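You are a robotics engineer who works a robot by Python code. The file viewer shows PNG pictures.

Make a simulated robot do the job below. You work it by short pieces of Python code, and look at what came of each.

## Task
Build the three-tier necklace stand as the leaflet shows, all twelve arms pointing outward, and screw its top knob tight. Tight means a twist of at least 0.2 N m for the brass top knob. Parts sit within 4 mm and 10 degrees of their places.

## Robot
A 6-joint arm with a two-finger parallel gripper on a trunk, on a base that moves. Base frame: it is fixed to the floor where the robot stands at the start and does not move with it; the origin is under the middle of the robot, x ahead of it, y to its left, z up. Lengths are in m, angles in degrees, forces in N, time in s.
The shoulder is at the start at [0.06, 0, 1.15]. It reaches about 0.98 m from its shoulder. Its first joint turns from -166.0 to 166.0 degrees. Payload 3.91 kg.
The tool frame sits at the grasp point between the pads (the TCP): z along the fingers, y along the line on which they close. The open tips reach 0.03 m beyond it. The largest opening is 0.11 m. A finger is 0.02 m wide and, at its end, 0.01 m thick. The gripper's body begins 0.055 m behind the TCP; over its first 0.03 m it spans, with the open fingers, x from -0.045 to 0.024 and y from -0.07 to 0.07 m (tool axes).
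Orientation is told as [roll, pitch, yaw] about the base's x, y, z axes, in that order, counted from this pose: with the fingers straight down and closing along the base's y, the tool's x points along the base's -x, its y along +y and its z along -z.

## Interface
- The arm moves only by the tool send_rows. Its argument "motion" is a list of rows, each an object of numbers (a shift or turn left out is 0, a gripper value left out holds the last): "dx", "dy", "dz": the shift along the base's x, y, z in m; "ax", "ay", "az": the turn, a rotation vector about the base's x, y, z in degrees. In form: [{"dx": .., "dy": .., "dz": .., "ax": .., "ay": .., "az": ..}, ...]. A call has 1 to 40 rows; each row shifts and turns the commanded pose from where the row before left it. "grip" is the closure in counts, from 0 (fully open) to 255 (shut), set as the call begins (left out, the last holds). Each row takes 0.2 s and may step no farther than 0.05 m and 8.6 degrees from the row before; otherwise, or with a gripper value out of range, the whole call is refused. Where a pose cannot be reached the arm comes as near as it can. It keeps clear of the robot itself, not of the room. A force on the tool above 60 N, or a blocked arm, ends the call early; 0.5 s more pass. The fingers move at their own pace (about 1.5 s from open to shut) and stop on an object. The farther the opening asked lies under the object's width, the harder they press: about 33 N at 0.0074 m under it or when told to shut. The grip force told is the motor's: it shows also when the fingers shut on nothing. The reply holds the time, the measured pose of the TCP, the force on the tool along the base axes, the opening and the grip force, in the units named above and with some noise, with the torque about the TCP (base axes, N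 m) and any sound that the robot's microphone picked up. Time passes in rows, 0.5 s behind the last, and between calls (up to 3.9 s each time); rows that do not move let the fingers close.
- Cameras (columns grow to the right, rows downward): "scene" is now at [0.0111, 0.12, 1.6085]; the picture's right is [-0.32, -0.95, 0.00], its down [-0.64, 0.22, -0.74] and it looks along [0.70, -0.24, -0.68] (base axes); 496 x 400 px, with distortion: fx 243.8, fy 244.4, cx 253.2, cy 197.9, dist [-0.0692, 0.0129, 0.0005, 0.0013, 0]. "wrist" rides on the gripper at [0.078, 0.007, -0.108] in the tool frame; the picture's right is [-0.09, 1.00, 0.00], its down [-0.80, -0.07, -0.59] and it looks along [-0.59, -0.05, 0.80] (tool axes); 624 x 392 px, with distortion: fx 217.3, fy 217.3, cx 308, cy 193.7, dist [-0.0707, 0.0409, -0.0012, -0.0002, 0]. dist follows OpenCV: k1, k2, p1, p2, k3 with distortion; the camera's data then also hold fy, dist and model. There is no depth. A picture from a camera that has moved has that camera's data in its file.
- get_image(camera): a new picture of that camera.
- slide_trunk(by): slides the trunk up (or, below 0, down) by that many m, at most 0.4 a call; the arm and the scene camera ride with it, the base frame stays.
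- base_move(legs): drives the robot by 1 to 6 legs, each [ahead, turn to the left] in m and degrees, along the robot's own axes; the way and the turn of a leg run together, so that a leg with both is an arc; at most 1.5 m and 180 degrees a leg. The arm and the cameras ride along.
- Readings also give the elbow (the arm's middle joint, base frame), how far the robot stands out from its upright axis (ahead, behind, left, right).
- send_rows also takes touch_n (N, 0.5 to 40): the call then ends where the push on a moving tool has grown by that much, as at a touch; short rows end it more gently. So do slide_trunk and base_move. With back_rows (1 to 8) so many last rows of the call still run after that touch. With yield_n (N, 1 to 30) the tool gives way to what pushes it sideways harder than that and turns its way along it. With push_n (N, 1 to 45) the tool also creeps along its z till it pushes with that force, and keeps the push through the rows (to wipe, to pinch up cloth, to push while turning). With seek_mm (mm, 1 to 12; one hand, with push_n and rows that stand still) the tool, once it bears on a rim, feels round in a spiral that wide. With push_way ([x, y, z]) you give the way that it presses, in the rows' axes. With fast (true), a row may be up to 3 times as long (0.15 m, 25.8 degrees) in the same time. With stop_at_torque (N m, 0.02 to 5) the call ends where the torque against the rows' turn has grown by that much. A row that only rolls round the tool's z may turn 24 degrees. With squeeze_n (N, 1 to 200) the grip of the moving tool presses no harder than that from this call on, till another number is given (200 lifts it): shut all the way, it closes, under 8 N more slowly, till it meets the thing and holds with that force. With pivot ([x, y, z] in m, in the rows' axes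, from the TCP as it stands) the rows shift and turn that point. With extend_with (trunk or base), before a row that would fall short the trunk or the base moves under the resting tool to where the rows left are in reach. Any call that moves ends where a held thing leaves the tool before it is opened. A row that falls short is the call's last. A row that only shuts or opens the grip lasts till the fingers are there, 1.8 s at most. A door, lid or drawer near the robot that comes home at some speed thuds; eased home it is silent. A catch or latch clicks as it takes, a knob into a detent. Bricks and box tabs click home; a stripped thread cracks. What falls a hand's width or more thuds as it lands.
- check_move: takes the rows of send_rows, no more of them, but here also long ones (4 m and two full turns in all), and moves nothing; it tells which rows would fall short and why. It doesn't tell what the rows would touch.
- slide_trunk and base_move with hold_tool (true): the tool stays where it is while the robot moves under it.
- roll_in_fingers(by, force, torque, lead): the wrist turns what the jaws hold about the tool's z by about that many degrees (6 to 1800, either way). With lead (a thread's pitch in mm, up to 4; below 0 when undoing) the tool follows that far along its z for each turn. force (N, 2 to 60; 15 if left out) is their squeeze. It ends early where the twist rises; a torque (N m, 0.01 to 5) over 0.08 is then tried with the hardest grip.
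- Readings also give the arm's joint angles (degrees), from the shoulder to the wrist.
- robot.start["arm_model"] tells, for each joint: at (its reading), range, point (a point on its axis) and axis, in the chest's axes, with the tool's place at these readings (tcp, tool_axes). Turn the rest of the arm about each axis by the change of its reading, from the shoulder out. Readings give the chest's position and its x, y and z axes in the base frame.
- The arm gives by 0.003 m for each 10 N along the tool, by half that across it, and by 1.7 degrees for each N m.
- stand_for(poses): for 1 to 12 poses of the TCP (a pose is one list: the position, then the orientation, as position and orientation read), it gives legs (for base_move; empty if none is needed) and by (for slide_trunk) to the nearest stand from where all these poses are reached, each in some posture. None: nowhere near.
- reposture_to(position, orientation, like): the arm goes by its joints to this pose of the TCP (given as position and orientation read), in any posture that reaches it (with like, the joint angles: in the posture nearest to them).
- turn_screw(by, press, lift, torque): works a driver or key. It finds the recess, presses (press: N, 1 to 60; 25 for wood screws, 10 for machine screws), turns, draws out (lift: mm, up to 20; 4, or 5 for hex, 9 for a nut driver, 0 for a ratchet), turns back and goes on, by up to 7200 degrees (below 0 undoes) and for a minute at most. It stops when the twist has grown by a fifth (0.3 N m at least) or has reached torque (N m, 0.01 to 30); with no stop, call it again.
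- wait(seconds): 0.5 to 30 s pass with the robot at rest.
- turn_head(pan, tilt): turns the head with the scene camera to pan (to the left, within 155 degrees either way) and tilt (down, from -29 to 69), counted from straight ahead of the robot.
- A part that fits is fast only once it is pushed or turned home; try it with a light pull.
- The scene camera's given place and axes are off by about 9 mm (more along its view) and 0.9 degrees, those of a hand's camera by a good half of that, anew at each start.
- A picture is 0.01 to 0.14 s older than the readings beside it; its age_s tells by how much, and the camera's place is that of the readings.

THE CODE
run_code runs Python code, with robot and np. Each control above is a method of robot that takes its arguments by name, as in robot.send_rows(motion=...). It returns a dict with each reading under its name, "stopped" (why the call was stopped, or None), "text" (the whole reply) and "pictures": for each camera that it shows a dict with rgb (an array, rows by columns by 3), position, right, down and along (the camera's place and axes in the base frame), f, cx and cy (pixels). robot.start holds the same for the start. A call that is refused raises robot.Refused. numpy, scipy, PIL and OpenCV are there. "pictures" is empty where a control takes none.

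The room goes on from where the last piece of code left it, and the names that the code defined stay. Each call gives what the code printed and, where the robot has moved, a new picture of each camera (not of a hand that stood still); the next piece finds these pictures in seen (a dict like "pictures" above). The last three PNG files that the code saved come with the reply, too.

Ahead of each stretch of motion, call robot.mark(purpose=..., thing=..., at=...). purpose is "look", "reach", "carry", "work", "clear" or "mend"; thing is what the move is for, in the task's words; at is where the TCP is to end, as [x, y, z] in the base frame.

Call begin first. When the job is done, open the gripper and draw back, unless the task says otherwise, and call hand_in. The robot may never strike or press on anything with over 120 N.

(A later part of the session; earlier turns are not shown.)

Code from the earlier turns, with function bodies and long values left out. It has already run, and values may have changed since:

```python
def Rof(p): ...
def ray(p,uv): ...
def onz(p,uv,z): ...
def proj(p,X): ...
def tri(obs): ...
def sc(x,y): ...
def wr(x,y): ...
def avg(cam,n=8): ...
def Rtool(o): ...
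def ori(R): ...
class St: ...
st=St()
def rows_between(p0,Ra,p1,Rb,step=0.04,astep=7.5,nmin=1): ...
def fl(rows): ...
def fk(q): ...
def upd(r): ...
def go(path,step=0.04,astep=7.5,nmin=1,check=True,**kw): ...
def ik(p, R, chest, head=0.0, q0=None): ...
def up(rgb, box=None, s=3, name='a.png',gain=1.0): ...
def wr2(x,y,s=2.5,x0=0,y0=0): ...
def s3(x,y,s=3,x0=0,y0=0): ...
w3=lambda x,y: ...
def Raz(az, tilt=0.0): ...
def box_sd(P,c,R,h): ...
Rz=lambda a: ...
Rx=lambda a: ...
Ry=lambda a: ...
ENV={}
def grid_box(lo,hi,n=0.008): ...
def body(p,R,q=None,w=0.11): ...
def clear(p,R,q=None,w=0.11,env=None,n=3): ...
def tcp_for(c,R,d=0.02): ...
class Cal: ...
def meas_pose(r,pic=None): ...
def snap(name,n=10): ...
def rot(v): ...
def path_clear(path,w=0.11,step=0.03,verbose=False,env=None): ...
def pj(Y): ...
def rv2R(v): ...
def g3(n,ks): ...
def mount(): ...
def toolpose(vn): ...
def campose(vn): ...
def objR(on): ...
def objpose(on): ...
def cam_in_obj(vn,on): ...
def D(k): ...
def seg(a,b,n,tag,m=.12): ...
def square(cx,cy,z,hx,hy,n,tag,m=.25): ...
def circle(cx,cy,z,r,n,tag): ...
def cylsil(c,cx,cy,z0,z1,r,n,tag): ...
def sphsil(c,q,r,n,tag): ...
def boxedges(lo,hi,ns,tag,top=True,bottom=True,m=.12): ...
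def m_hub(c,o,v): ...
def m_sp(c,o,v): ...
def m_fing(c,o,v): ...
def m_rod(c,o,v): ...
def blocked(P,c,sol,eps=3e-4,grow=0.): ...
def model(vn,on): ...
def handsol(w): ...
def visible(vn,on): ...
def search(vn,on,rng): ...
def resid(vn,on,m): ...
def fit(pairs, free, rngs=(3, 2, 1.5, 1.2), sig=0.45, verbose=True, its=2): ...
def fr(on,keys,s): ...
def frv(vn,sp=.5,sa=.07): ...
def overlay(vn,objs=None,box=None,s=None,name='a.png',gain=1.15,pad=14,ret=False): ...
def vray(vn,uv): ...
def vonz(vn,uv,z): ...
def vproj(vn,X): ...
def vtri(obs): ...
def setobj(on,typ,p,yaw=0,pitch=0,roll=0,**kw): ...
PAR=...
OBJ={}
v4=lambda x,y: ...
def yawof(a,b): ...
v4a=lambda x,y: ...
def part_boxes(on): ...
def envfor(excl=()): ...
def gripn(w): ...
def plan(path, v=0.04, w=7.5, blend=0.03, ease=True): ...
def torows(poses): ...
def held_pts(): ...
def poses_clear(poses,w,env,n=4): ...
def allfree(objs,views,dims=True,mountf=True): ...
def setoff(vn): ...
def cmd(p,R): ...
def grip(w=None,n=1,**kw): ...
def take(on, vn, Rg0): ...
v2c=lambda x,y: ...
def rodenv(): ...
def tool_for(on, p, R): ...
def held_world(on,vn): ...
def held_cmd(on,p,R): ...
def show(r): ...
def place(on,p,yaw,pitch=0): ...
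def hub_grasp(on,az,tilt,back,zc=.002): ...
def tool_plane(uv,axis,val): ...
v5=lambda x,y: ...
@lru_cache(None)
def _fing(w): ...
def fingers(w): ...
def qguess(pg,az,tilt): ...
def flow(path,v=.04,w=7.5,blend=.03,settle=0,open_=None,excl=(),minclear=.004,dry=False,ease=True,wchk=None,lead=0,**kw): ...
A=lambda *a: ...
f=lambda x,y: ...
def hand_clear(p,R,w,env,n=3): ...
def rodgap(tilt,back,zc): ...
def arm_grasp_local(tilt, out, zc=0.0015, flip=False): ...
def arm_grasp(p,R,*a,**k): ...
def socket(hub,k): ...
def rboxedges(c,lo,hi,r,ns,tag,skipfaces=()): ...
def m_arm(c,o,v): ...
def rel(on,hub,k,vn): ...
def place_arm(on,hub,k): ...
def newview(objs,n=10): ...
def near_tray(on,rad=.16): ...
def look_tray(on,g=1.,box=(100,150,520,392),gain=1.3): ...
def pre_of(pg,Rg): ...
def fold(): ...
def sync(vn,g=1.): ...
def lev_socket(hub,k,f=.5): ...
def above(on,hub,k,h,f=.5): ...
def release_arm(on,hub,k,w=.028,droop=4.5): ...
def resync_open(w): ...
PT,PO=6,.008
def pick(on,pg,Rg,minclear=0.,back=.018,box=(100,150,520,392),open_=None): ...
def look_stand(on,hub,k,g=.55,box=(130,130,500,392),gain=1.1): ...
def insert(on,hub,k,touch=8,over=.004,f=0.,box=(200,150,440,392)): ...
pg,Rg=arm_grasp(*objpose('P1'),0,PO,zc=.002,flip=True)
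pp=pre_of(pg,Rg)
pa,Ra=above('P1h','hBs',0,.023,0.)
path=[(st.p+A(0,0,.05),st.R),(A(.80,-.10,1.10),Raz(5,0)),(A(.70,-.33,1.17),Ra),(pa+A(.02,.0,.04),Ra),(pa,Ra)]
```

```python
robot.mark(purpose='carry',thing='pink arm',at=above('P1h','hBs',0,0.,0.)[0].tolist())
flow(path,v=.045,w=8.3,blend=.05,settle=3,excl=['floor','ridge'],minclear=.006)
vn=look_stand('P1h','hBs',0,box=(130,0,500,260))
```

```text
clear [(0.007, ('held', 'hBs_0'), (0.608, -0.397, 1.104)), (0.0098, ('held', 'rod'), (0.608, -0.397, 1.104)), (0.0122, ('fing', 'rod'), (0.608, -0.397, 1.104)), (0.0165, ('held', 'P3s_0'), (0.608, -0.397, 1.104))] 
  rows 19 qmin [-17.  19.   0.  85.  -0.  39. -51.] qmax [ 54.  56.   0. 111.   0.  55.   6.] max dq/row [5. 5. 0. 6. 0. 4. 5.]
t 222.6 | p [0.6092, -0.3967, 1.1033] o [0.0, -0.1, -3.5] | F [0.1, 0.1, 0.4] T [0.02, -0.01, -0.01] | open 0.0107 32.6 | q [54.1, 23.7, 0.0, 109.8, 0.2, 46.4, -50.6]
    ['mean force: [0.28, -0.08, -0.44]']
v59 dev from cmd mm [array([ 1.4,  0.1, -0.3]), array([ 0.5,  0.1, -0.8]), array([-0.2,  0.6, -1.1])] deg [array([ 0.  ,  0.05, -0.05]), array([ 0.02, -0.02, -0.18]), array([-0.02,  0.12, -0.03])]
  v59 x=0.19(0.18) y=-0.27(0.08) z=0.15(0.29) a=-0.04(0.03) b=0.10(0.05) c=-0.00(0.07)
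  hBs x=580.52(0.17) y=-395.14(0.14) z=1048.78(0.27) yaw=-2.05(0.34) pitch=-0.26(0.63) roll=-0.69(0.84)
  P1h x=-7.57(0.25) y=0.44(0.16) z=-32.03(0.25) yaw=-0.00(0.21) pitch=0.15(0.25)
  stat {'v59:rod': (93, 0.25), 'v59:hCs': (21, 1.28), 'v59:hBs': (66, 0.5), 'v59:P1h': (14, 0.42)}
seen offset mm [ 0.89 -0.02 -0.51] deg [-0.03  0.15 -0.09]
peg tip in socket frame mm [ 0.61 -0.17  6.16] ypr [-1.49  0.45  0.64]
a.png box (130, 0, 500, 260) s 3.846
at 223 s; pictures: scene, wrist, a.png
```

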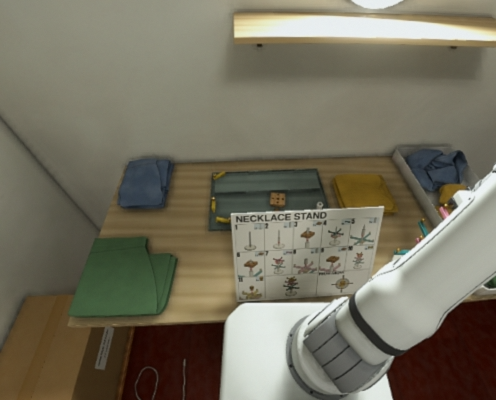

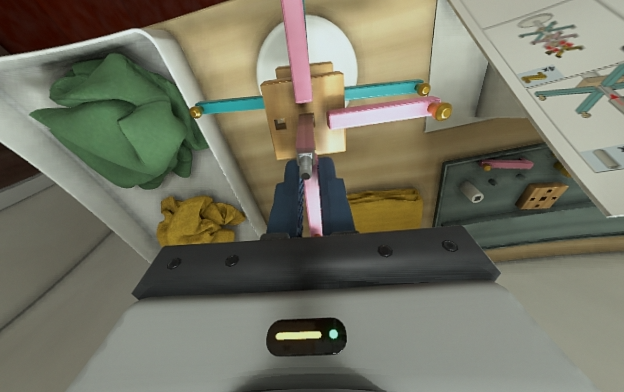

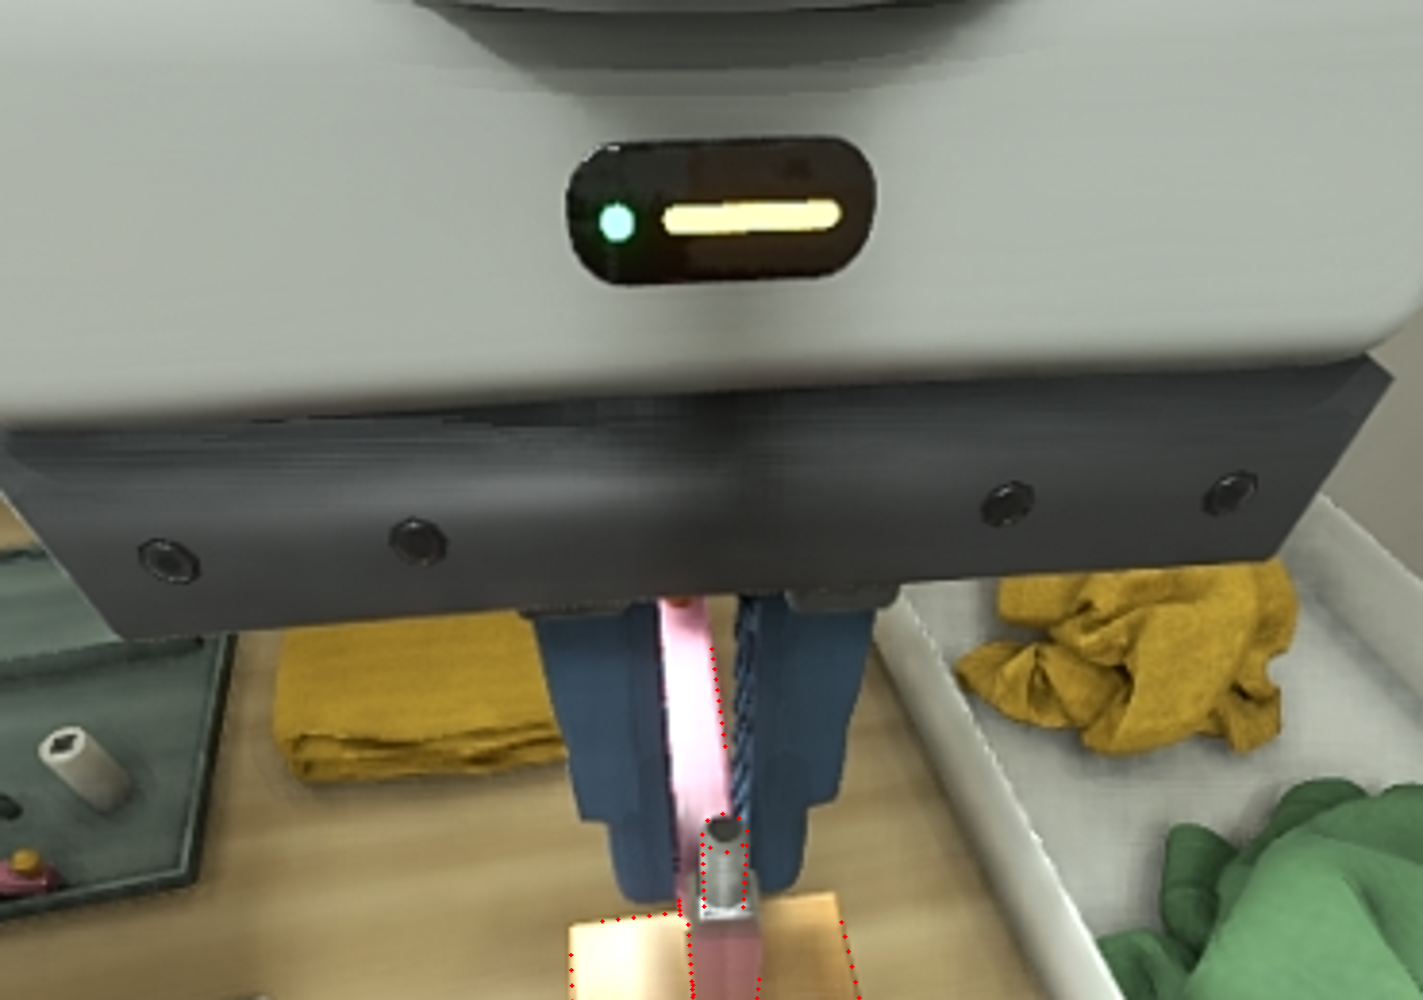

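```python
overlay(vn,name='a.png',box=(150,170,450,392),gain=1.0)
```

```text
a.png box (150, 170, 450, 392) s 4.505
at 223 s; pictures: a.png
```

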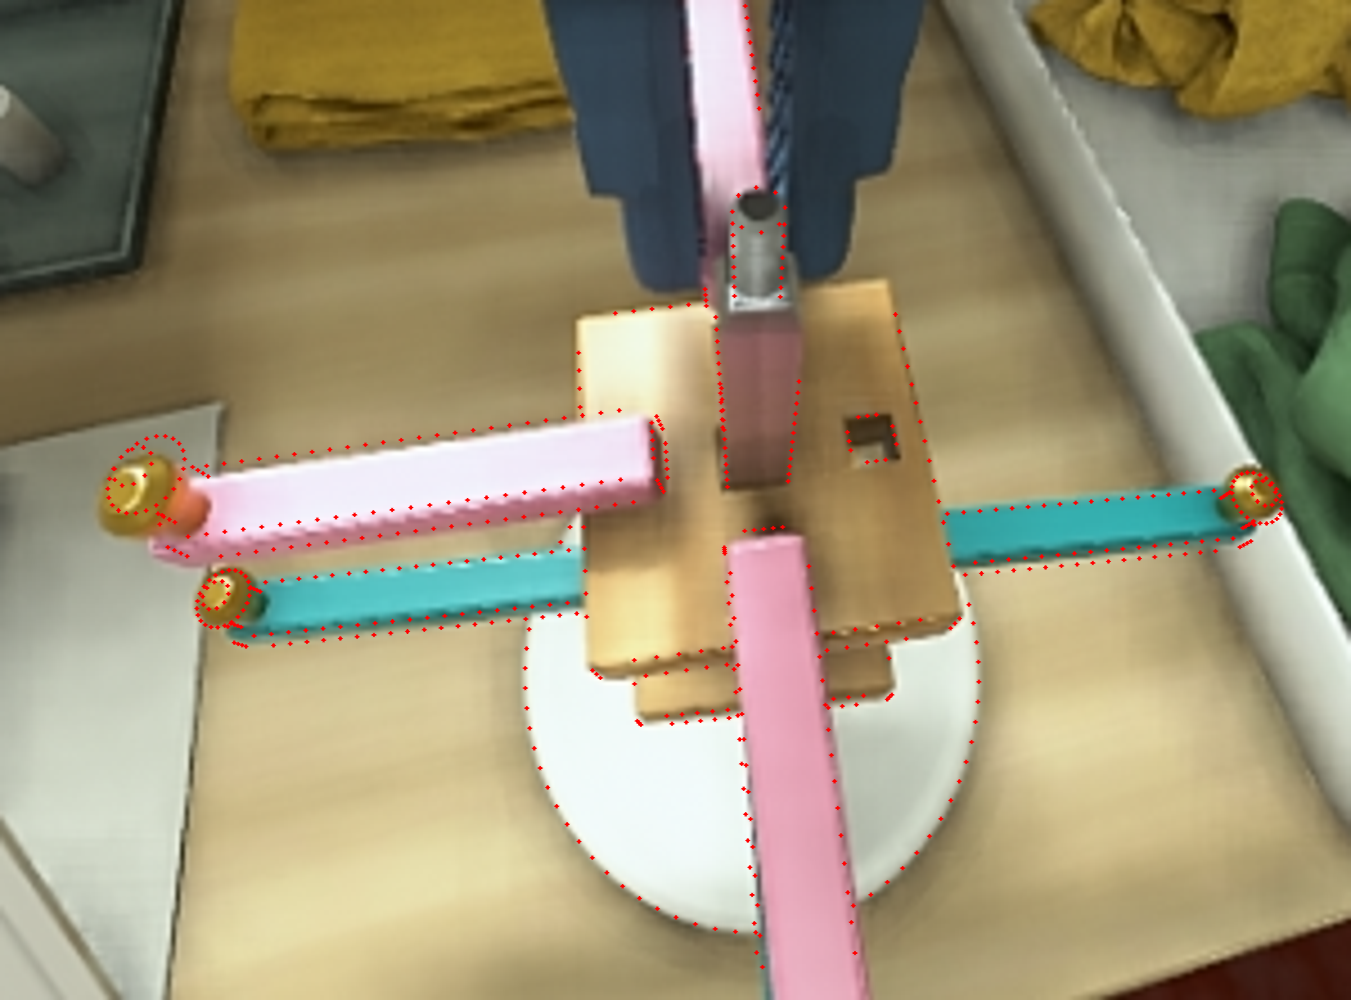

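```python
PAR['P1h.y']=0.25
PAR['P3s.yaw']=88.8
vn=insert('P1h','hBs',0,box=(150,130,450,392))
```

```text
t 225.2 | p [0.6082, -0.3966, 1.08] o [-0.1, -0.1, -2.2] | F [0.5, -0.6, 2.4] T [0.02, 0.03, 0.03] | open 0.0107 33.4 | q [54.1, 25.6, 0.0, 110.9, 0.1, 43.4, -51.9]
    ["stopped in row 9: the force on the tool changed by as much as was asked; the commanded pose now lies on the row's line, as far along as the tool got"]
v60 dev from cmd mm [array([ 0.2, -0.2, -0.4]), array([-0.3,  0.1,  0.6]), array([-0.5,  0.2,  2.1])] deg [array([-0.1 ,  0.08, -0.16]), array([-0.03,  0.06, -0.22]), array([ 0.01,  0.11, -0.18])]
  v60 x=-0.38(0.17) y=-0.16(0.07) z=-0.32(0.30) a=-0.05(0.03) b=0.02(0.05) c=-0.00(0.07)
  P1h x=-7.57(0.20) y=0.25(0.20) z=-32.03(0.20) yaw=-0.00(0.30) pitch=0.15(0.30)
peg tip in socket frame mm [ -0.67  -0.06 -16.23] ypr [-0.18  0.36  0.59]
a.png box (150, 130, 450, 392) s 3.817
at 225 s; pictures: scene, wrist, a.png
```

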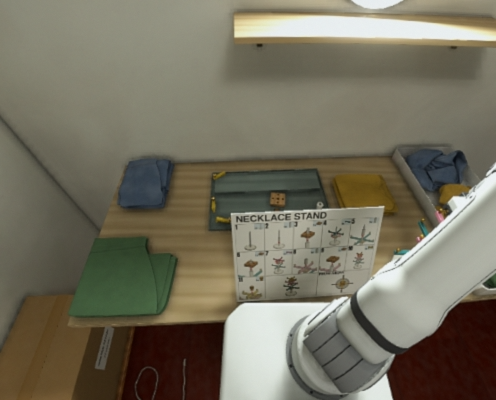

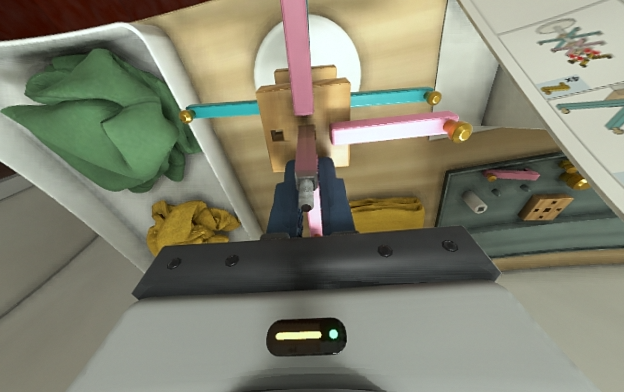

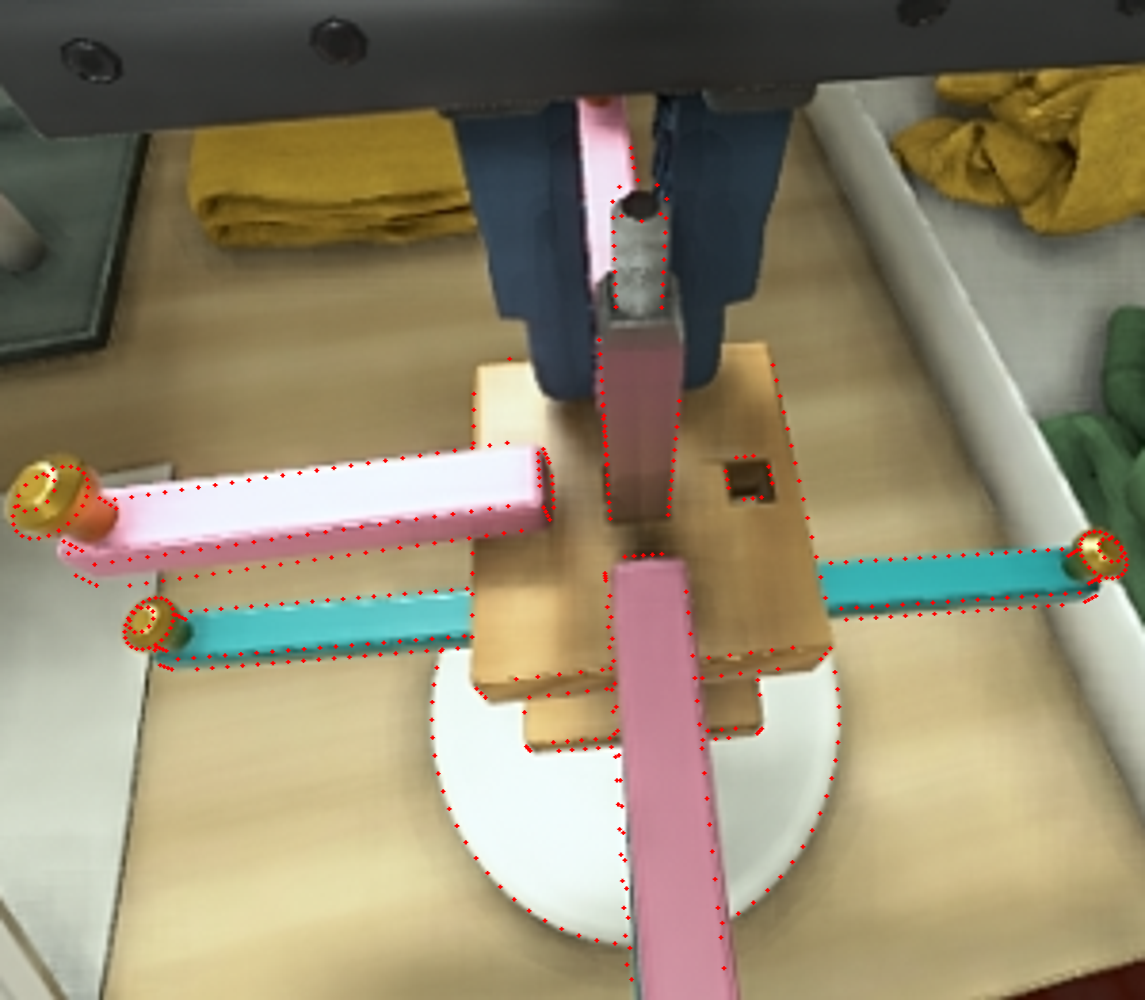

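```python
robot.mark(purpose='clear',thing='pink arm',at=[.62,-.39,1.15])
release_arm('P1','hBs',0,w=.026)
pg,Rg=arm_grasp(*objpose('P4'),PT,PO,zc=.002);pp=pre_of(pg,Rg);print(pg,pp,yawof([0,0],-Rg[:2,0]))
path=[(st.p+A(.004,0,.04),st.R),(A(.66,-.37,1.17),Raz(8,0)),(A(.78,-.22,1.12),Raz(50,8)),(pp+A(.0,-.01,.07),Rg),(pp,Rg)]
flow(path,v=.045,w=8.3,blend=.05,excl=['P1s','hBs'],dry=True)
print(clear(pg,Rg,qguess(pg,Rg),.026,envfor(['P4'])))
```

```text
t 226.0 | p [0.6082, -0.3966, 1.0798] o [-0.1, -0.1, -2.2] | F [-0.8, 0.3, 0.8] T [0.02, 0.0, 0.02] | open 0.0256 0.0 | q [54.1, 25.6, 0.0, 110.9, 0.1, 43.4, -51.9]
    ['mean force: [0.17, -0.03, 0.49]']
[ 0.779  -0.0334  0.8923] [ 0.7783 -0.0423  0.9288] 85.32270921823803
clear [(0.0133, ('fing', 'P3s_0'), (0.609, -0.396, 1.091)), (0.0154, ('fing', 'rod'), (0.609, -0.396, 1.091)), (0.0194, ('fing', 'P3s_1'), (0.609, -0.396, 1.091)), (0.02, ('hand', 'rod'), (0.609, -0.396, 1.091))] 
  rows 15 qmin [  13.   20.    0.  105.    0.   30. -135.] qmax [ 54.  42.   0. 117.  39.  55. -52.] max dq/row [4. 4. 0. 3. 5. 6. 9.]
Traceback (most recent call last):
  File "code98", line 6, in <module>
    print(clear(pg,Rg,qguess(pg,Rg),.026,envfor(['P4'])))
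                      ~~~~~~^^^^^^^
TypeError: qguess() missing 1 required positional argument: 'tilt'
at 226 s; pictures: scene, wrist
```

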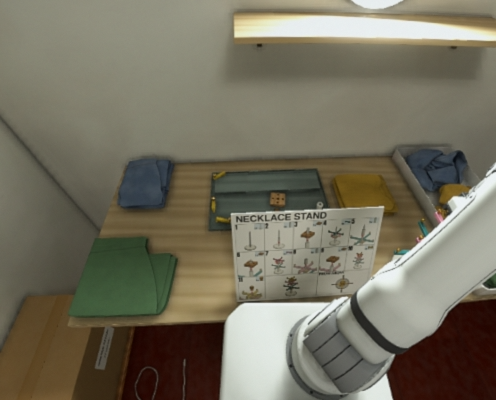

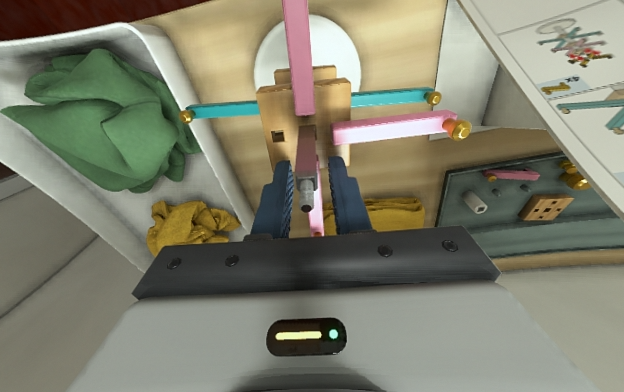

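```python
flow(path+[(pg,Rg)],v=.045,w=8.3,blend=.01,excl=['P1s','hBs','P4','P3s','rod'],dry=True)
print(ENV['rimF'],ENV['leaflet'])
```

```text
clear [(0.0042, ('fing', 'rimF'), (0.779, -0.033, 0.892)), (0.014, ('fing', 'floor'), (0.779, -0.033, 0.892)), (0.0324, ('fing', 's2s_0'), (0.609, -0.396, 1.091)), (0.035, ('hand', 'leaflet'), (0.779, -0.098, 1.032))] 
  rows 16 qmin [  12.   20.    0.  104.   -0.   27. -140.] qmax [ 54.  47.   0. 117.  45.  56. -52.] max dq/row [4. 6. 0. 3. 5. 5. 9.]
(array([0.7538, 0.0831, 0.85  ]), array([[ 0.9977, -0.068 ,  0.    ],
       [ 0.068 ,  0.9977,  0.    ],
       [ 0.    ,  0.    ,  1.    ]]), array([0.002 , 0.238 , 0.0065])) (array([0.568, 0.002, 0.976]), array([[ 0.8593, -0.0732,  0.5062],
       [ 0.0631,  0.9973,  0.0372],
       [-0.5075,  0.    ,  0.8616]]), array([0.006, 0.213, 0.155]))
at 226 s; pictures: none, as the robot has not moved
```

```python
robot.mark(purpose='reach',thing='pink arm',at=pg.tolist())
flow(path,v=.045,w=8.3,blend=.05,settle=2,excl=['P1s','hBs'])
vn=look_tray('P4',g=.55)
```

```text
clear [(0.0133, ('fing', 'P3s_0'), (0.609, -0.396, 1.091)), (0.0154, ('fing', 'rod'), (0.609, -0.396, 1.091)), (0.0194, ('fing', 'P3s_1'), (0.609, -0.396, 1.091)), (0.02, ('hand', 'rod'), (0.609, -0.396, 1.091))] 
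  rows 15 qmin [  13.   20.    0.  105.    0.   30. -135.] qmax [ 54.  42.   0. 117.  39.  55. -52.] max dq/row [4. 4. 0. 3. 5. 6. 9.]
t 229.5 | p [0.7757, -0.041, 0.9303] o [-0.2, -18.7, 85.8] | F [-0.9, 0.6, 0.3] T [-0.01, -0.01, 0.03] | open 0.0256 0.1 | q [13.4, 42.0, 0.0, 117.1, 39.7, 29.7, -135.3]
    ['mean force: [0.58, -0.07, -0.34]']
v61 dev from cmd mm [array([-2.6,  1.3,  1.5]), array([-1.6,  0.4,  0.8]), array([-1.2,  1.7,  0.3])] deg [array([ 0.01, -0.19,  0.41]), array([-0.04, -0.23,  0.29]), array([-0.1 , -0.23,  0.3 ])]
  v61 x=0.12(0.09) y=-0.91(0.07) z=0.10(0.13) a=-0.02(0.05) b=0.02(0.06) c=-0.05(0.04)
  stat {'v61:hA': (88, 0.25), 'v61:s3': (82, 0.27), 'v61:P4': (119, 0.49), 'v61:Y4': (79, 0.39)}
seen offset mm [-1.8   0.3   1.04] deg [-0.07 -0.19  0.28]
a.png box (100, 150, 520, 392) s 3.571
at 230 s; pictures: scene, wrist, a.png
```

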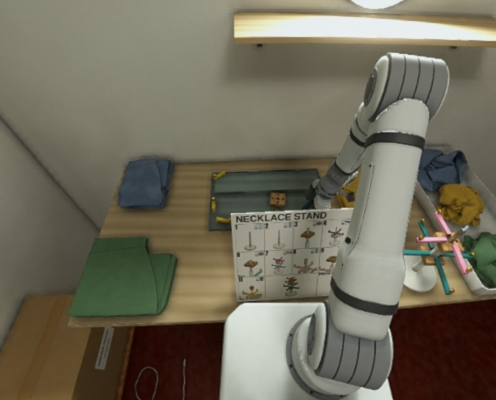

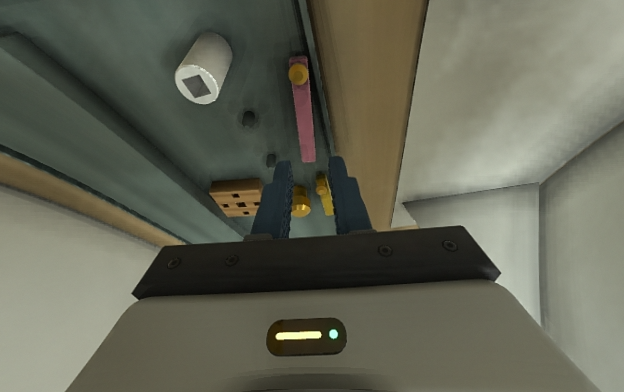

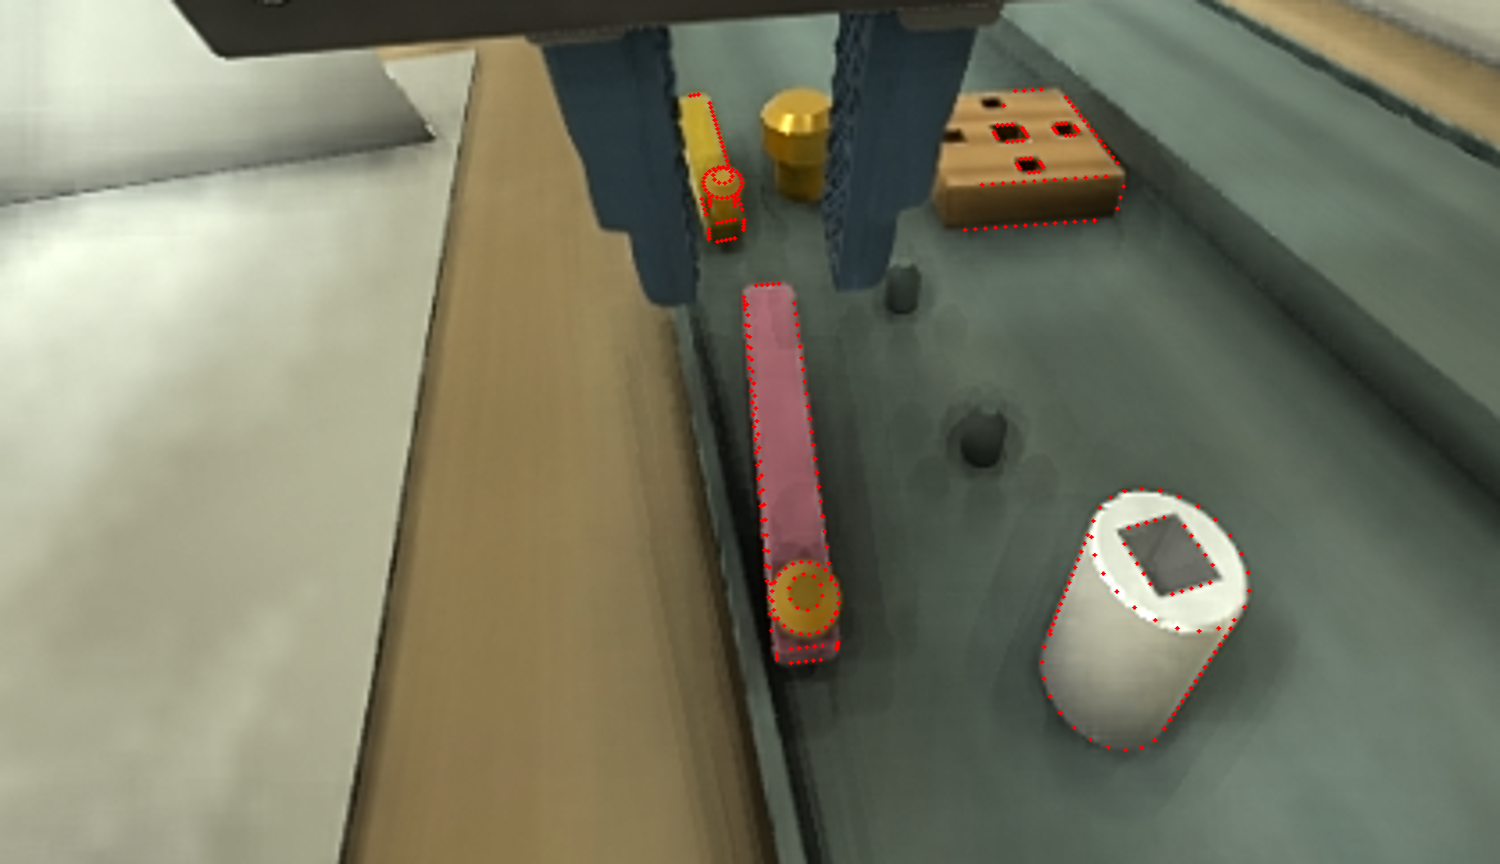

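```python
vn=pick('P4',pg,Rg)
pa,Ra=above('P4h','hBs',3,.023,0.);print(pa,yawof([0,0],-Ra[:2,0]))
path=[(st.p+A(0.005,0,.08),st.R),(A(.775,-.25,1.12),Raz(86,10)),(A(.66,-.44,1.17),Ra),(pa+A(.01,-.018,.05),Ra),(pa,Ra)]
flow(path,v=.045,w=8.3,blend=.05,excl=['floor','rimF'],dry=True)
```

```text
clear [(0.0042, ('fing', 'rimF'), (0.779, -0.033, 0.892)), (0.014, ('fing', 'floor'), (0.779, -0.033, 0.892)), (0.0443, ('fing', 's3_0'), (0.779, -0.036, 0.9)), (0.0447, ('fing', 'Y4_2'), (0.779, -0.033, 0.892))] 
  rows 5 qmin [  12.   43.    0.  116.   40.   27. -140.] qmax [  13.   47.    0.  117.   45.   30. -135.] max dq/row [0. 1. 0. 0. 1. 1. 1.]
t 231.4 | p [0.7785, -0.0329, 0.892] o [-0.2, -18.7, 85.6] | F [0.4, -0.3, -0.4] T [-0.02, -0.01, -0.02] | open 0.0256 0.2 | q [12.4, 47.1, 0.0, 115.7, 44.8, 26.7, -139.9]
t 232.3 | p [0.7783, -0.0328, 0.8924] o [0.3, -18.6, 85.4] | F [0.2, 0.4, 1.1] T [0.01, -0.03, 0.0] | open 0.0107 32.9 | q [12.3, 47.1, 0.0, 115.4, 43.7, 27.2, -138.6]
    ['mean force: [-0.13, -0.12, -0.1]']
v62 dev from cmd mm [array([-0.7,  0.6,  0.1]), array([ 1. , -0.5,  0.5]), array([ 0.7,  0.5, -0.6])] deg [array([-0.05,  0.29,  0.17]), array([-0.03,  0.27,  0.2 ]), array([-0.15,  0.43,  0.2 ])]
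  v62 x=0.12(0.08) y=-0.88(0.06) z=0.57(0.11) a=-0.06(0.05) b=-0.02(0.06) c=0.04(0.05)
seen offset mm [ 0.25 -0.59  0.58] deg [-0.13  0.31  0.22]
in hand [ 18.74   0.06 -30.17] [179.84  12.84   0.3 ]
  P4h x=18.52(0.26) y=0.10(0.17) z=-30.03(0.27) yaw=179.97(0.17) pitch=12.50(0.25)
  stat {'v62:P4h': (90, 0.41)}
a.png box (100, 150, 520, 392) s 3.571
[ 0.5795 -0.4267  1.1051] 87.98422615310176
clear [(0.007, ('held', 'hBs_0'), (0.58, -0.427, 1.105)), (0.0097, ('held', 'rod'), (0.58, -0.427, 1.105)), (0.0132, ('fing', 'rod'), (0.58, -0.427, 1.105)), (0.016, ('held', 'P1s_0'), (0.58, -0.427, 1.105))] 
  rows 17 qmin [  12.   26.    0.   91.    4.   28. -151.] qmax [  60.   46.    0.  116.   43.   66. -123.] max dq/row [4. 5. 0. 6. 6. 5. 6.]
at 232 s; pictures: scene, wrist, a.png
```

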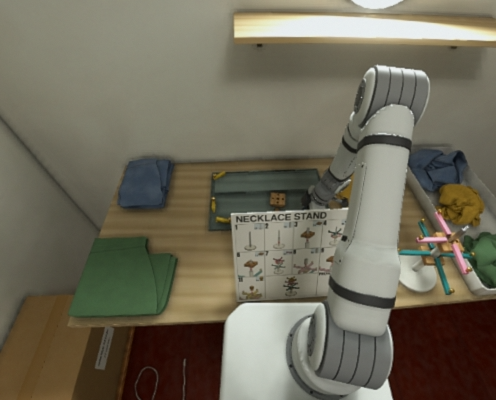

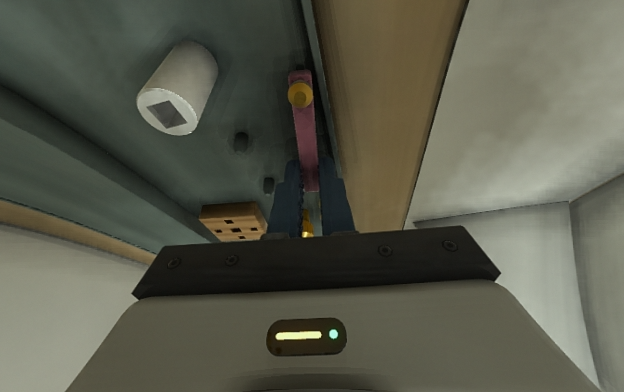

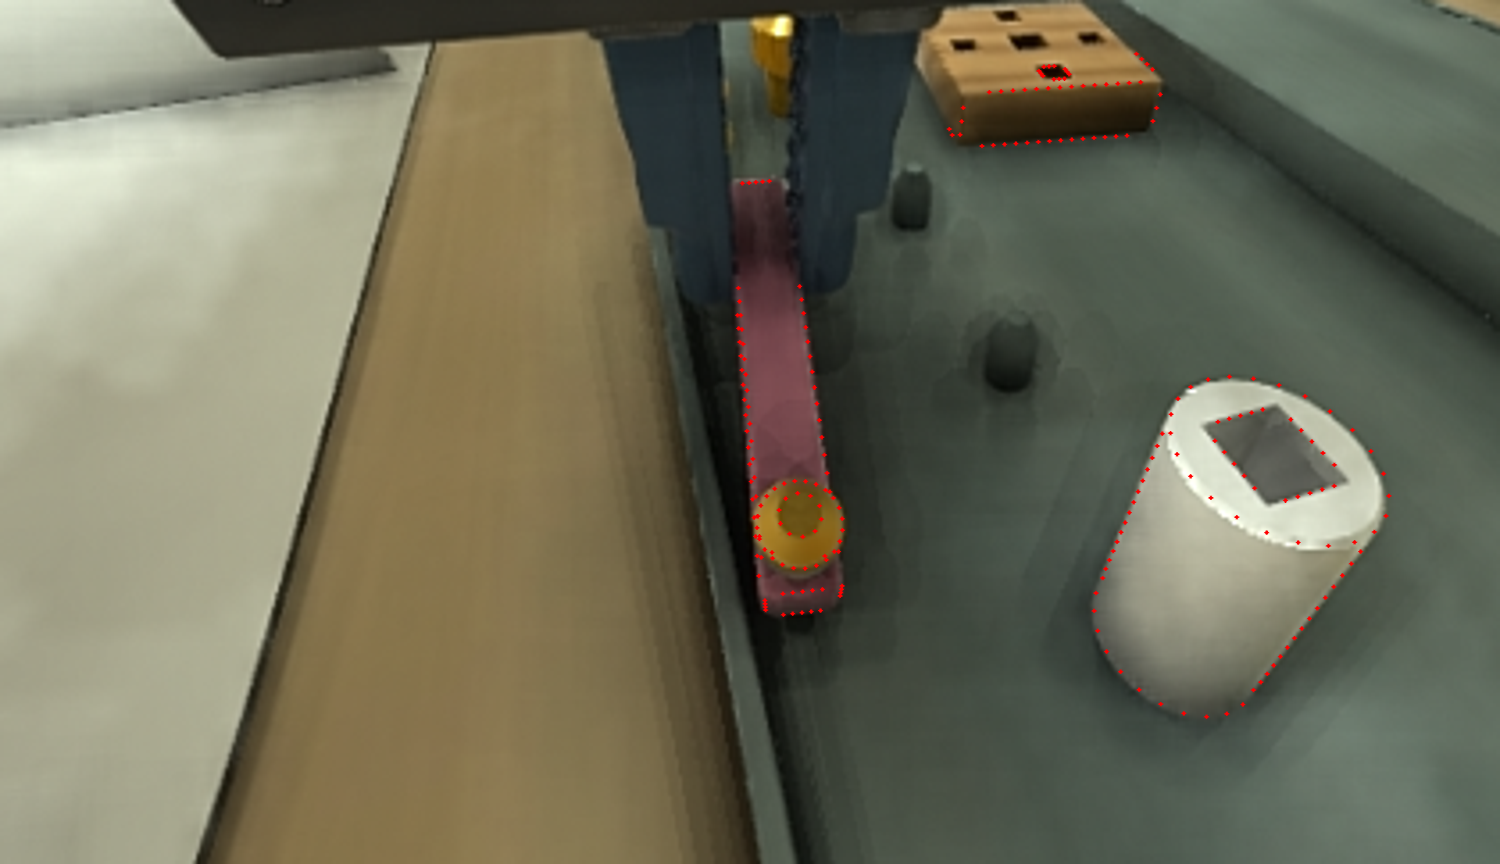

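```python
robot.mark(purpose='carry',thing='pink arm',at=above('P4h','hBs',3,0.,0.)[0].tolist())
flow(path,v=.045,w=8.3,blend=.05,settle=3,excl=['floor','rimF'],minclear=.006)
vn=look_stand('P4h','hBs',3)
```

```text
clear [(0.007, ('held', 'hBs_0'), (0.58, -0.427, 1.105)), (0.0097, ('held', 'rod'), (0.58, -0.427, 1.105)), (0.0132, ('fing', 'rod'), (0.58, -0.427, 1.105)), (0.016, ('held', 'P1s_0'), (0.58, -0.427, 1.105))] 
  rows 17 qmin [  12.   26.    0.   91.    4.   28. -151.] qmax [  60.   46.    0.  116.   43.   66. -123.] max dq/row [4. 5. 0. 6. 6. 5. 6.]
t 236.4 | p [0.5786, -0.4265, 1.1052] o [-0.2, -6.4, 88.3] | F [0.2, 0.2, -0.5] T [0.01, 0.02, 0.01] | open 0.0107 33.3 | q [60.1, 26.7, 0.0, 104.5, 4.3, 54.2, -151.0]
    ['mean force: [0.01, 0.49, -0.15]']
v63 dev from cmd mm [array([-0.9,  0.2,  0.1]), array([-0.1,  1.4,  0.2]), array([-0.2,  1.1, -0.5])] deg [array([ 0.22, -0.21,  0.29]), array([ 0.19, -0.19,  0.23]), array([ 0.22, -0.2 ,  0.2 ])]
  v63 x=0.60(0.14) y=-0.31(0.25) z=-0.22(0.34) a=-0.03(0.06) b=-0.01(0.04) c=-0.01(0.07)
  hBs x=580.02(0.25) y=-394.98(0.32) z=1048.79(0.28) yaw=-1.82(0.77) pitch=-0.34(0.92) roll=-0.01(0.81)
  P4h x=18.53(0.16) y=0.09(0.14) z=-29.78(0.21) yaw=179.90(0.13) pitch=12.48(0.18)
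  stat {'v63:rod': (61, 0.15), 'v63:hCs': (27, 0.42), 'v63:hBs': (33, 0.31), 'v63:P4h': (96, 0.55)}
seen offset mm [ 0.12  0.48 -0.28] deg [ 0.18 -0.21  0.23]
peg tip in socket frame mm [-0.55  0.72  6.98] ypr [-0.07  0.17 -0.13]
a.png box (130, 130, 500, 392) s 3.817
at 236 s; pictures: scene, wrist, a.png
```

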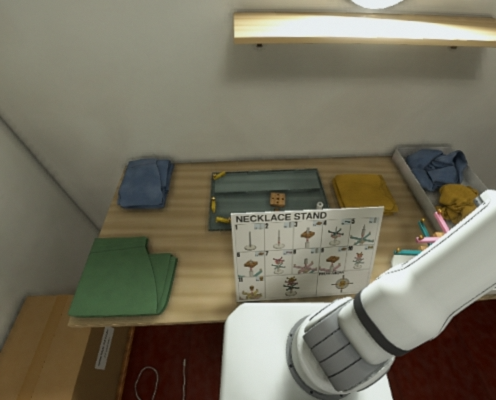

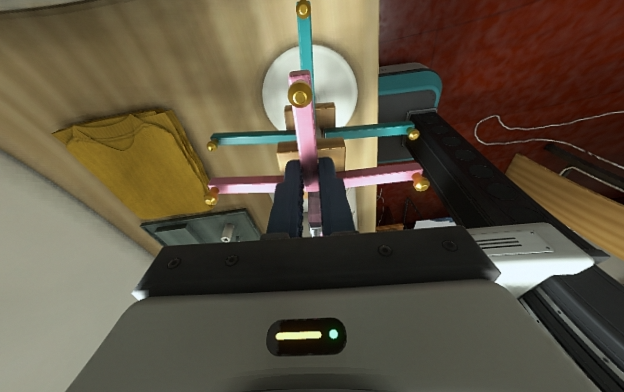

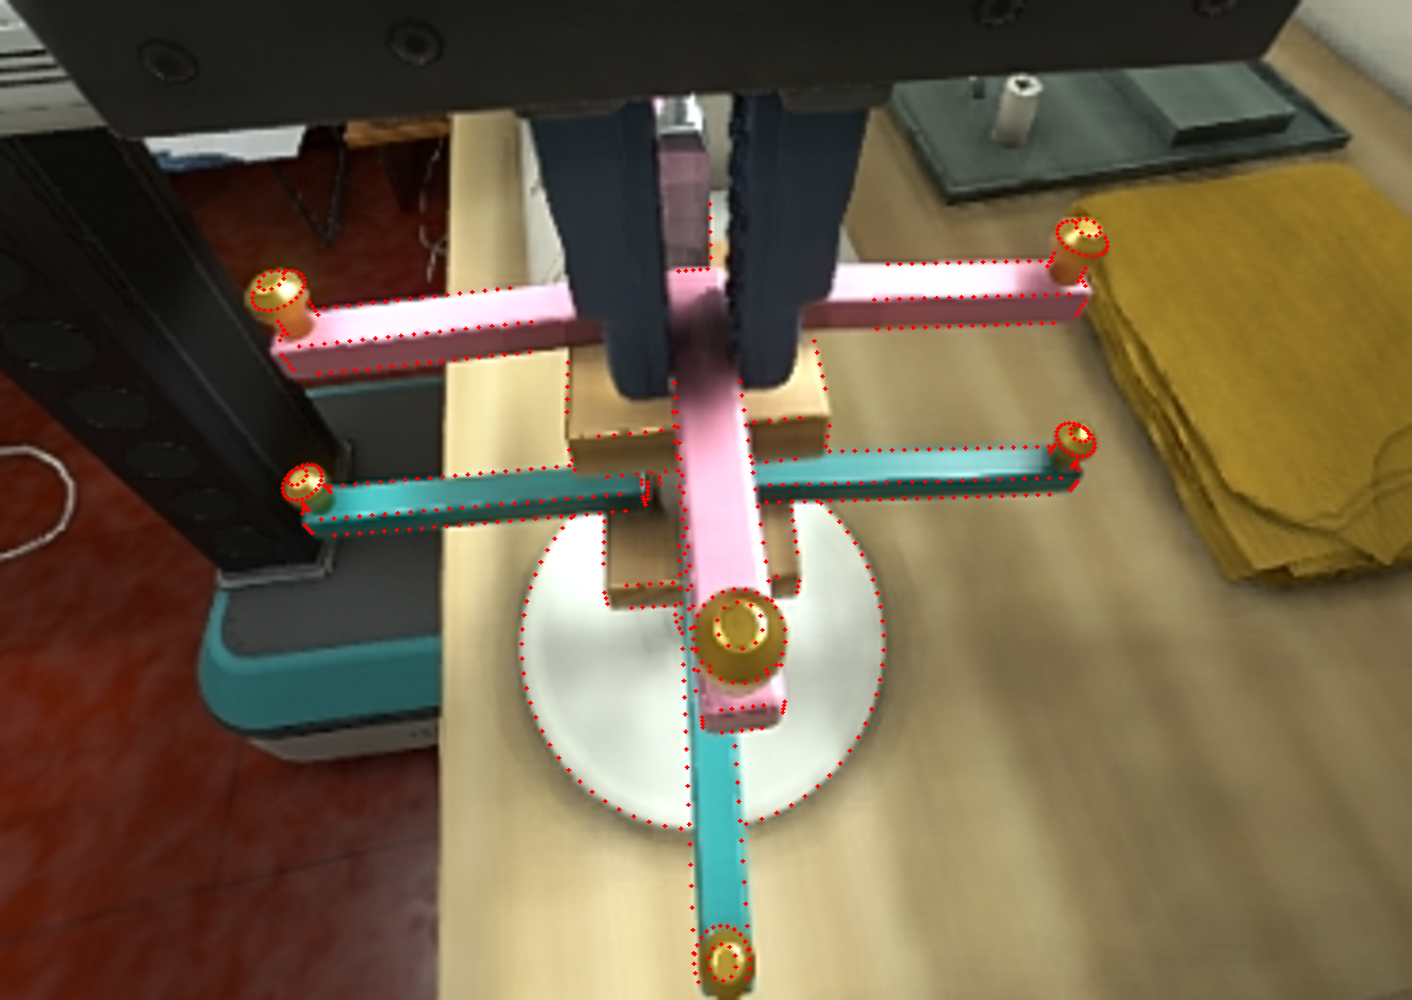

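```python
PAR['hBs.yaw']=-2.4;PAR['hBs.x']=580.1
vn=insert('P4h','hBs',3)
```

```text
t 239.4 | p [0.5794, -0.4267, 1.0819] o [-0.2, -6.4, 87.7] | F [0.0, -0.6, 0.5] T [-0.01, 0.0, -0.01] | open 0.0107 33.0 | q [60.3, 28.9, 0.0, 105.2, 4.5, 51.2, -150.9]
    ["stopped in row 10: the force on the tool changed by as much as was asked; the commanded pose now lies on the row's line, as far along as the tool got"]
v64 dev from cmd mm [array([ 0.5, -0.1,  0.1]), array([ 0.1, -1.3, -0.1]), array([ 0.3, -0.1, -0.8])] deg [array([ 0.19, -0.23, -0.02]), array([ 0.08, -0.23, -0.09]), array([ 0.08, -0.25, -0.01])]
  v64 x=-0.08(0.13) y=-0.74(0.24) z=-0.56(0.33) a=-0.06(0.06) b=0.02(0.04) c=-0.01(0.07)
  P4h x=18.52(0.15) y=0.04(0.13) z=-29.63(0.17) yaw=179.83(0.13) pitch=12.56(0.18)
peg tip in socket frame mm [  1.     0.45 -16.68] ypr [-0.11  0.15 -0.12]
a.png box (200, 150, 440, 392) s 4.132
at 239 s; pictures: scene, wrist, a.png
```

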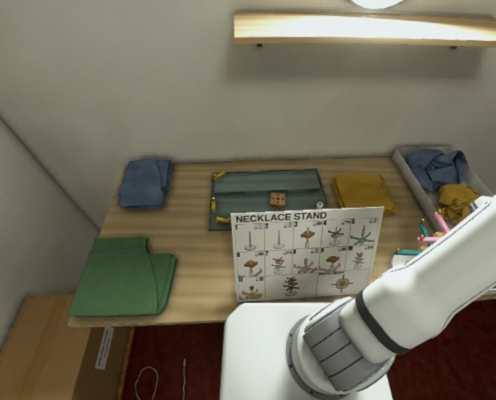

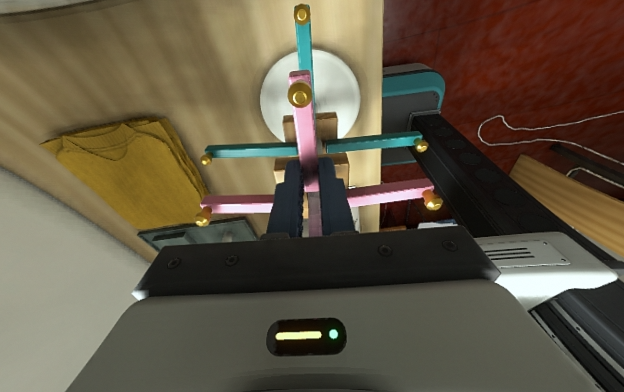

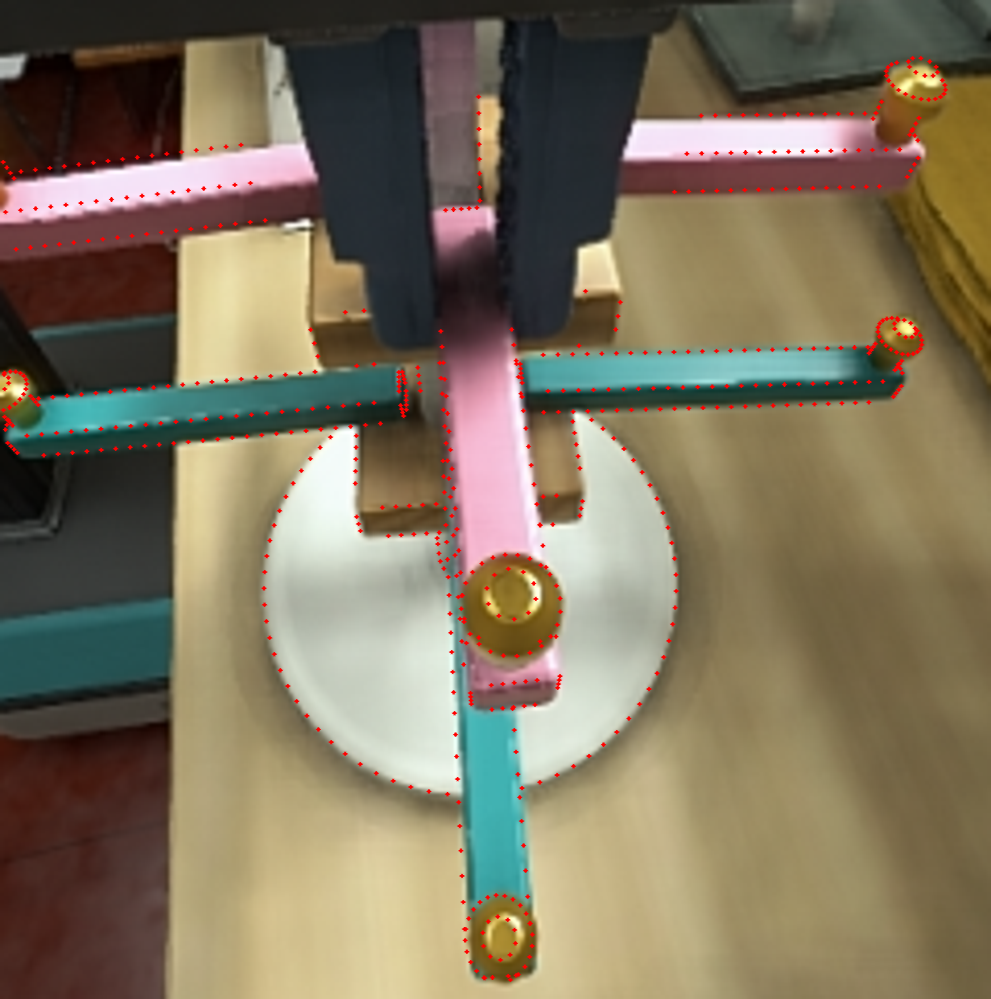

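```python
robot.mark(purpose='clear',thing='pink arm',at=[.59,-.435,1.15])
release_arm('P4','hBs',3)
print({k:round(v,2) for k,v in PAR.items() if k.startswith('s2h') or k.startswith('L.') or k.startswith('sp') or k.startswith('hBh') or k.startswith('rod')},OBJ['s2h']['hand'].round(2),OBJ['hBh']['hand'].round(2))
p3,R3=objpose('s3');Rg=Raz(49,0);pg=tcp_for(p3-A(0,0,.011),Rg,.018);pp=pg+A(0,0,.040);print(pg,pp)
path=[(st.p-st.R[:,2]*.04+A(0,0,.005),st.R),(A(.63,-.43,1.18),Raz(82,4)),(A(.79,-.25,1.12),Raz(60,0)),(pp+A(0,-.01,.05),Rg),(pp,Rg)]
flow(path,v=.045,w=8.3,blend=.05,excl=['P4s','hBs'],dry=True,wchk=.042)
```

```text
t 239.9 | p [0.5795, -0.4266, 1.0817] o [-0.2, -6.4, 87.7] | F [0.1, 0.3, 0.2] T [0.02, 0.05, -0.01] | open 0.0278 0.0 | q [60.3, 29.0, 0.0, 105.2, 4.5, 51.2, -150.9]
    ['mean force: [-0.08, -0.2, 0.34]']
{'sp.D': 22.34, 'sp.c': 10.74, 'L.s1': 88.0, 'L.s2': 64.2, 'L.s3': 43.56, 'L.T': 105.42, 'L.P': 80.62, 'L.Y': 55.31, 'rod.w': 9.93, 'rod.H': 251.5, 'rod.sd': 5.4, 'rod.sl': 21.64, 'rod.R': 74.62, 'rod.T': 10, 'rod.x': 580.04, 'rod.y': -395.18, 'rod.z': np.float64(853.28), 'rod.yaw': -4.0, 'rod.pitch': 0.0, 'rod.roll': 0.0, 's2h.x': 12.31, 's2h.y': -0.0, 's2h.z': 7.8, 's2h.yaw': -90.0, 's2h.pitch': 0.1, 's2h.roll': -0.03, 'hBh.x': 26.37, 'hBh.y': 0.14, 'hBh.z': -16.47, 'hBh.yaw': -179.96, 'hBh.pitch': -0.24, 'hBh.roll': 0.01} [[-0.74 -0.   -0.67]
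 [ 0.    1.    0.  ]
 [ 0.67  0.   -0.74]] [[-0.83 -0.   -0.56]
 [ 0.    1.    0.  ]
 [ 0.56 -0.   -0.83]]
[ 0.8284 -0.1015  0.898 ] [ 0.8284 -0.1015  0.938 ]
clear [(0.012, ('fing', 'rod'), (0.611, -0.428, 1.156)), (0.015, ('fing', 'P1s_0'), (0.579, -0.428, 1.092)), (0.0155, ('fing', 'P2s_0'), (0.579, -0.428, 1.092)), (0.0178, ('fing', 's3_0'), (0.828, -0.102, 0.938))] 
  rows 15 qmin [  11.   23.    0.   97.   -0.   29. -151.] qmax [ 60.  44.   0. 107.   4.  62. -60.] max dq/row [5. 4. 0. 4. 1. 5. 9.]
at 240 s; pictures: scene, wrist
```

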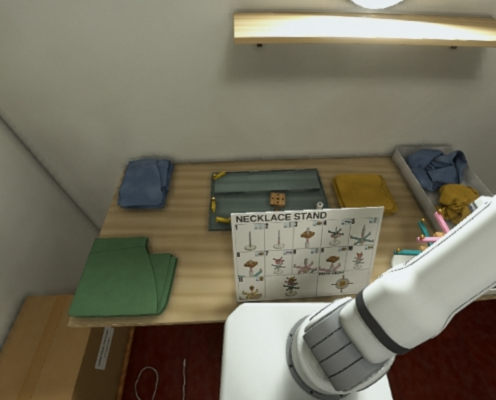

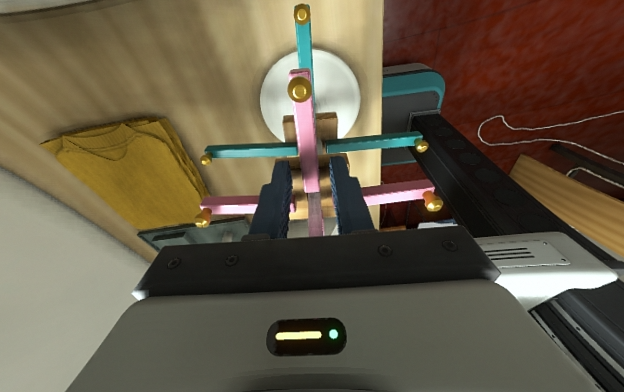

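```python
path=[(st.p-st.R[:,2]*.04+A(0,0,.005),st.R),(A(.625,-.44,1.185),Raz(82,4)),(A(.79,-.25,1.12),Raz(60,0)),(pp+A(0,-.01,.05),Rg),(pp,Rg)]
robot.mark(purpose='reach',thing='short spacer',at=pg.tolist())
flow(path,v=.045,w=8.3,blend=.05,settle=2,excl=['P4s','hBs'],open_=.042)
vn=look_tray('s3',g=.55)
```

```text
clear [(0.0151, ('fing', 'P1s_0'), (0.579, -0.428, 1.092)), (0.0156, ('fing', 'P2s_0'), (0.579, -0.428, 1.092)), (0.0178, ('fing', 's3_0'), (0.828, -0.102, 0.938)), (0.018, ('fing', 'rod'), (0.609, -0.433, 1.16))] 
  rows 15 qmin [  11.   23.    0.   96.   -0.   29. -151.] qmax [ 60.  44.   0. 107.   4.  63. -60.] max dq/row [5. 4. 0. 4. 1. 5. 9.]
t 243.4 | p [0.8282, -0.102, 0.9376] o [0.1, 0.2, 48.9] | F [0.7, 0.0, 0.2] T [-0.02, 0.03, 0.0] | open 0.0415 0.1 | q [11.3, 43.8, 0.0, 106.6, -0.2, 29.8, -59.9]
    ['mean force: [-0.17, 0.54, -0.67]']
v65 dev from cmd mm [array([-0.2, -0.5, -0.4]), array([ 1. , -0.4,  0.5]), array([ 1.8, -1. , -0.6])] deg [array([-0.09,  0.21, -0.1 ]), array([-0.06,  0.22, -0.22]), array([-0.18,  0.35,  0.01])]
  v65 x=0.37(0.20) y=0.60(0.20) z=0.68(0.47) a=0.01(0.10) b=-0.00(0.09) c=0.00(0.10)
  stat {'v65:s3': (83, 0.21)}
seen offset mm [ 1.06 -0.04  0.42] deg [-0.09  0.26 -0.1 ]
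a.png box (100, 150, 520, 392) s 3.571
at 243 s; pictures: scene, wrist, a.png
```

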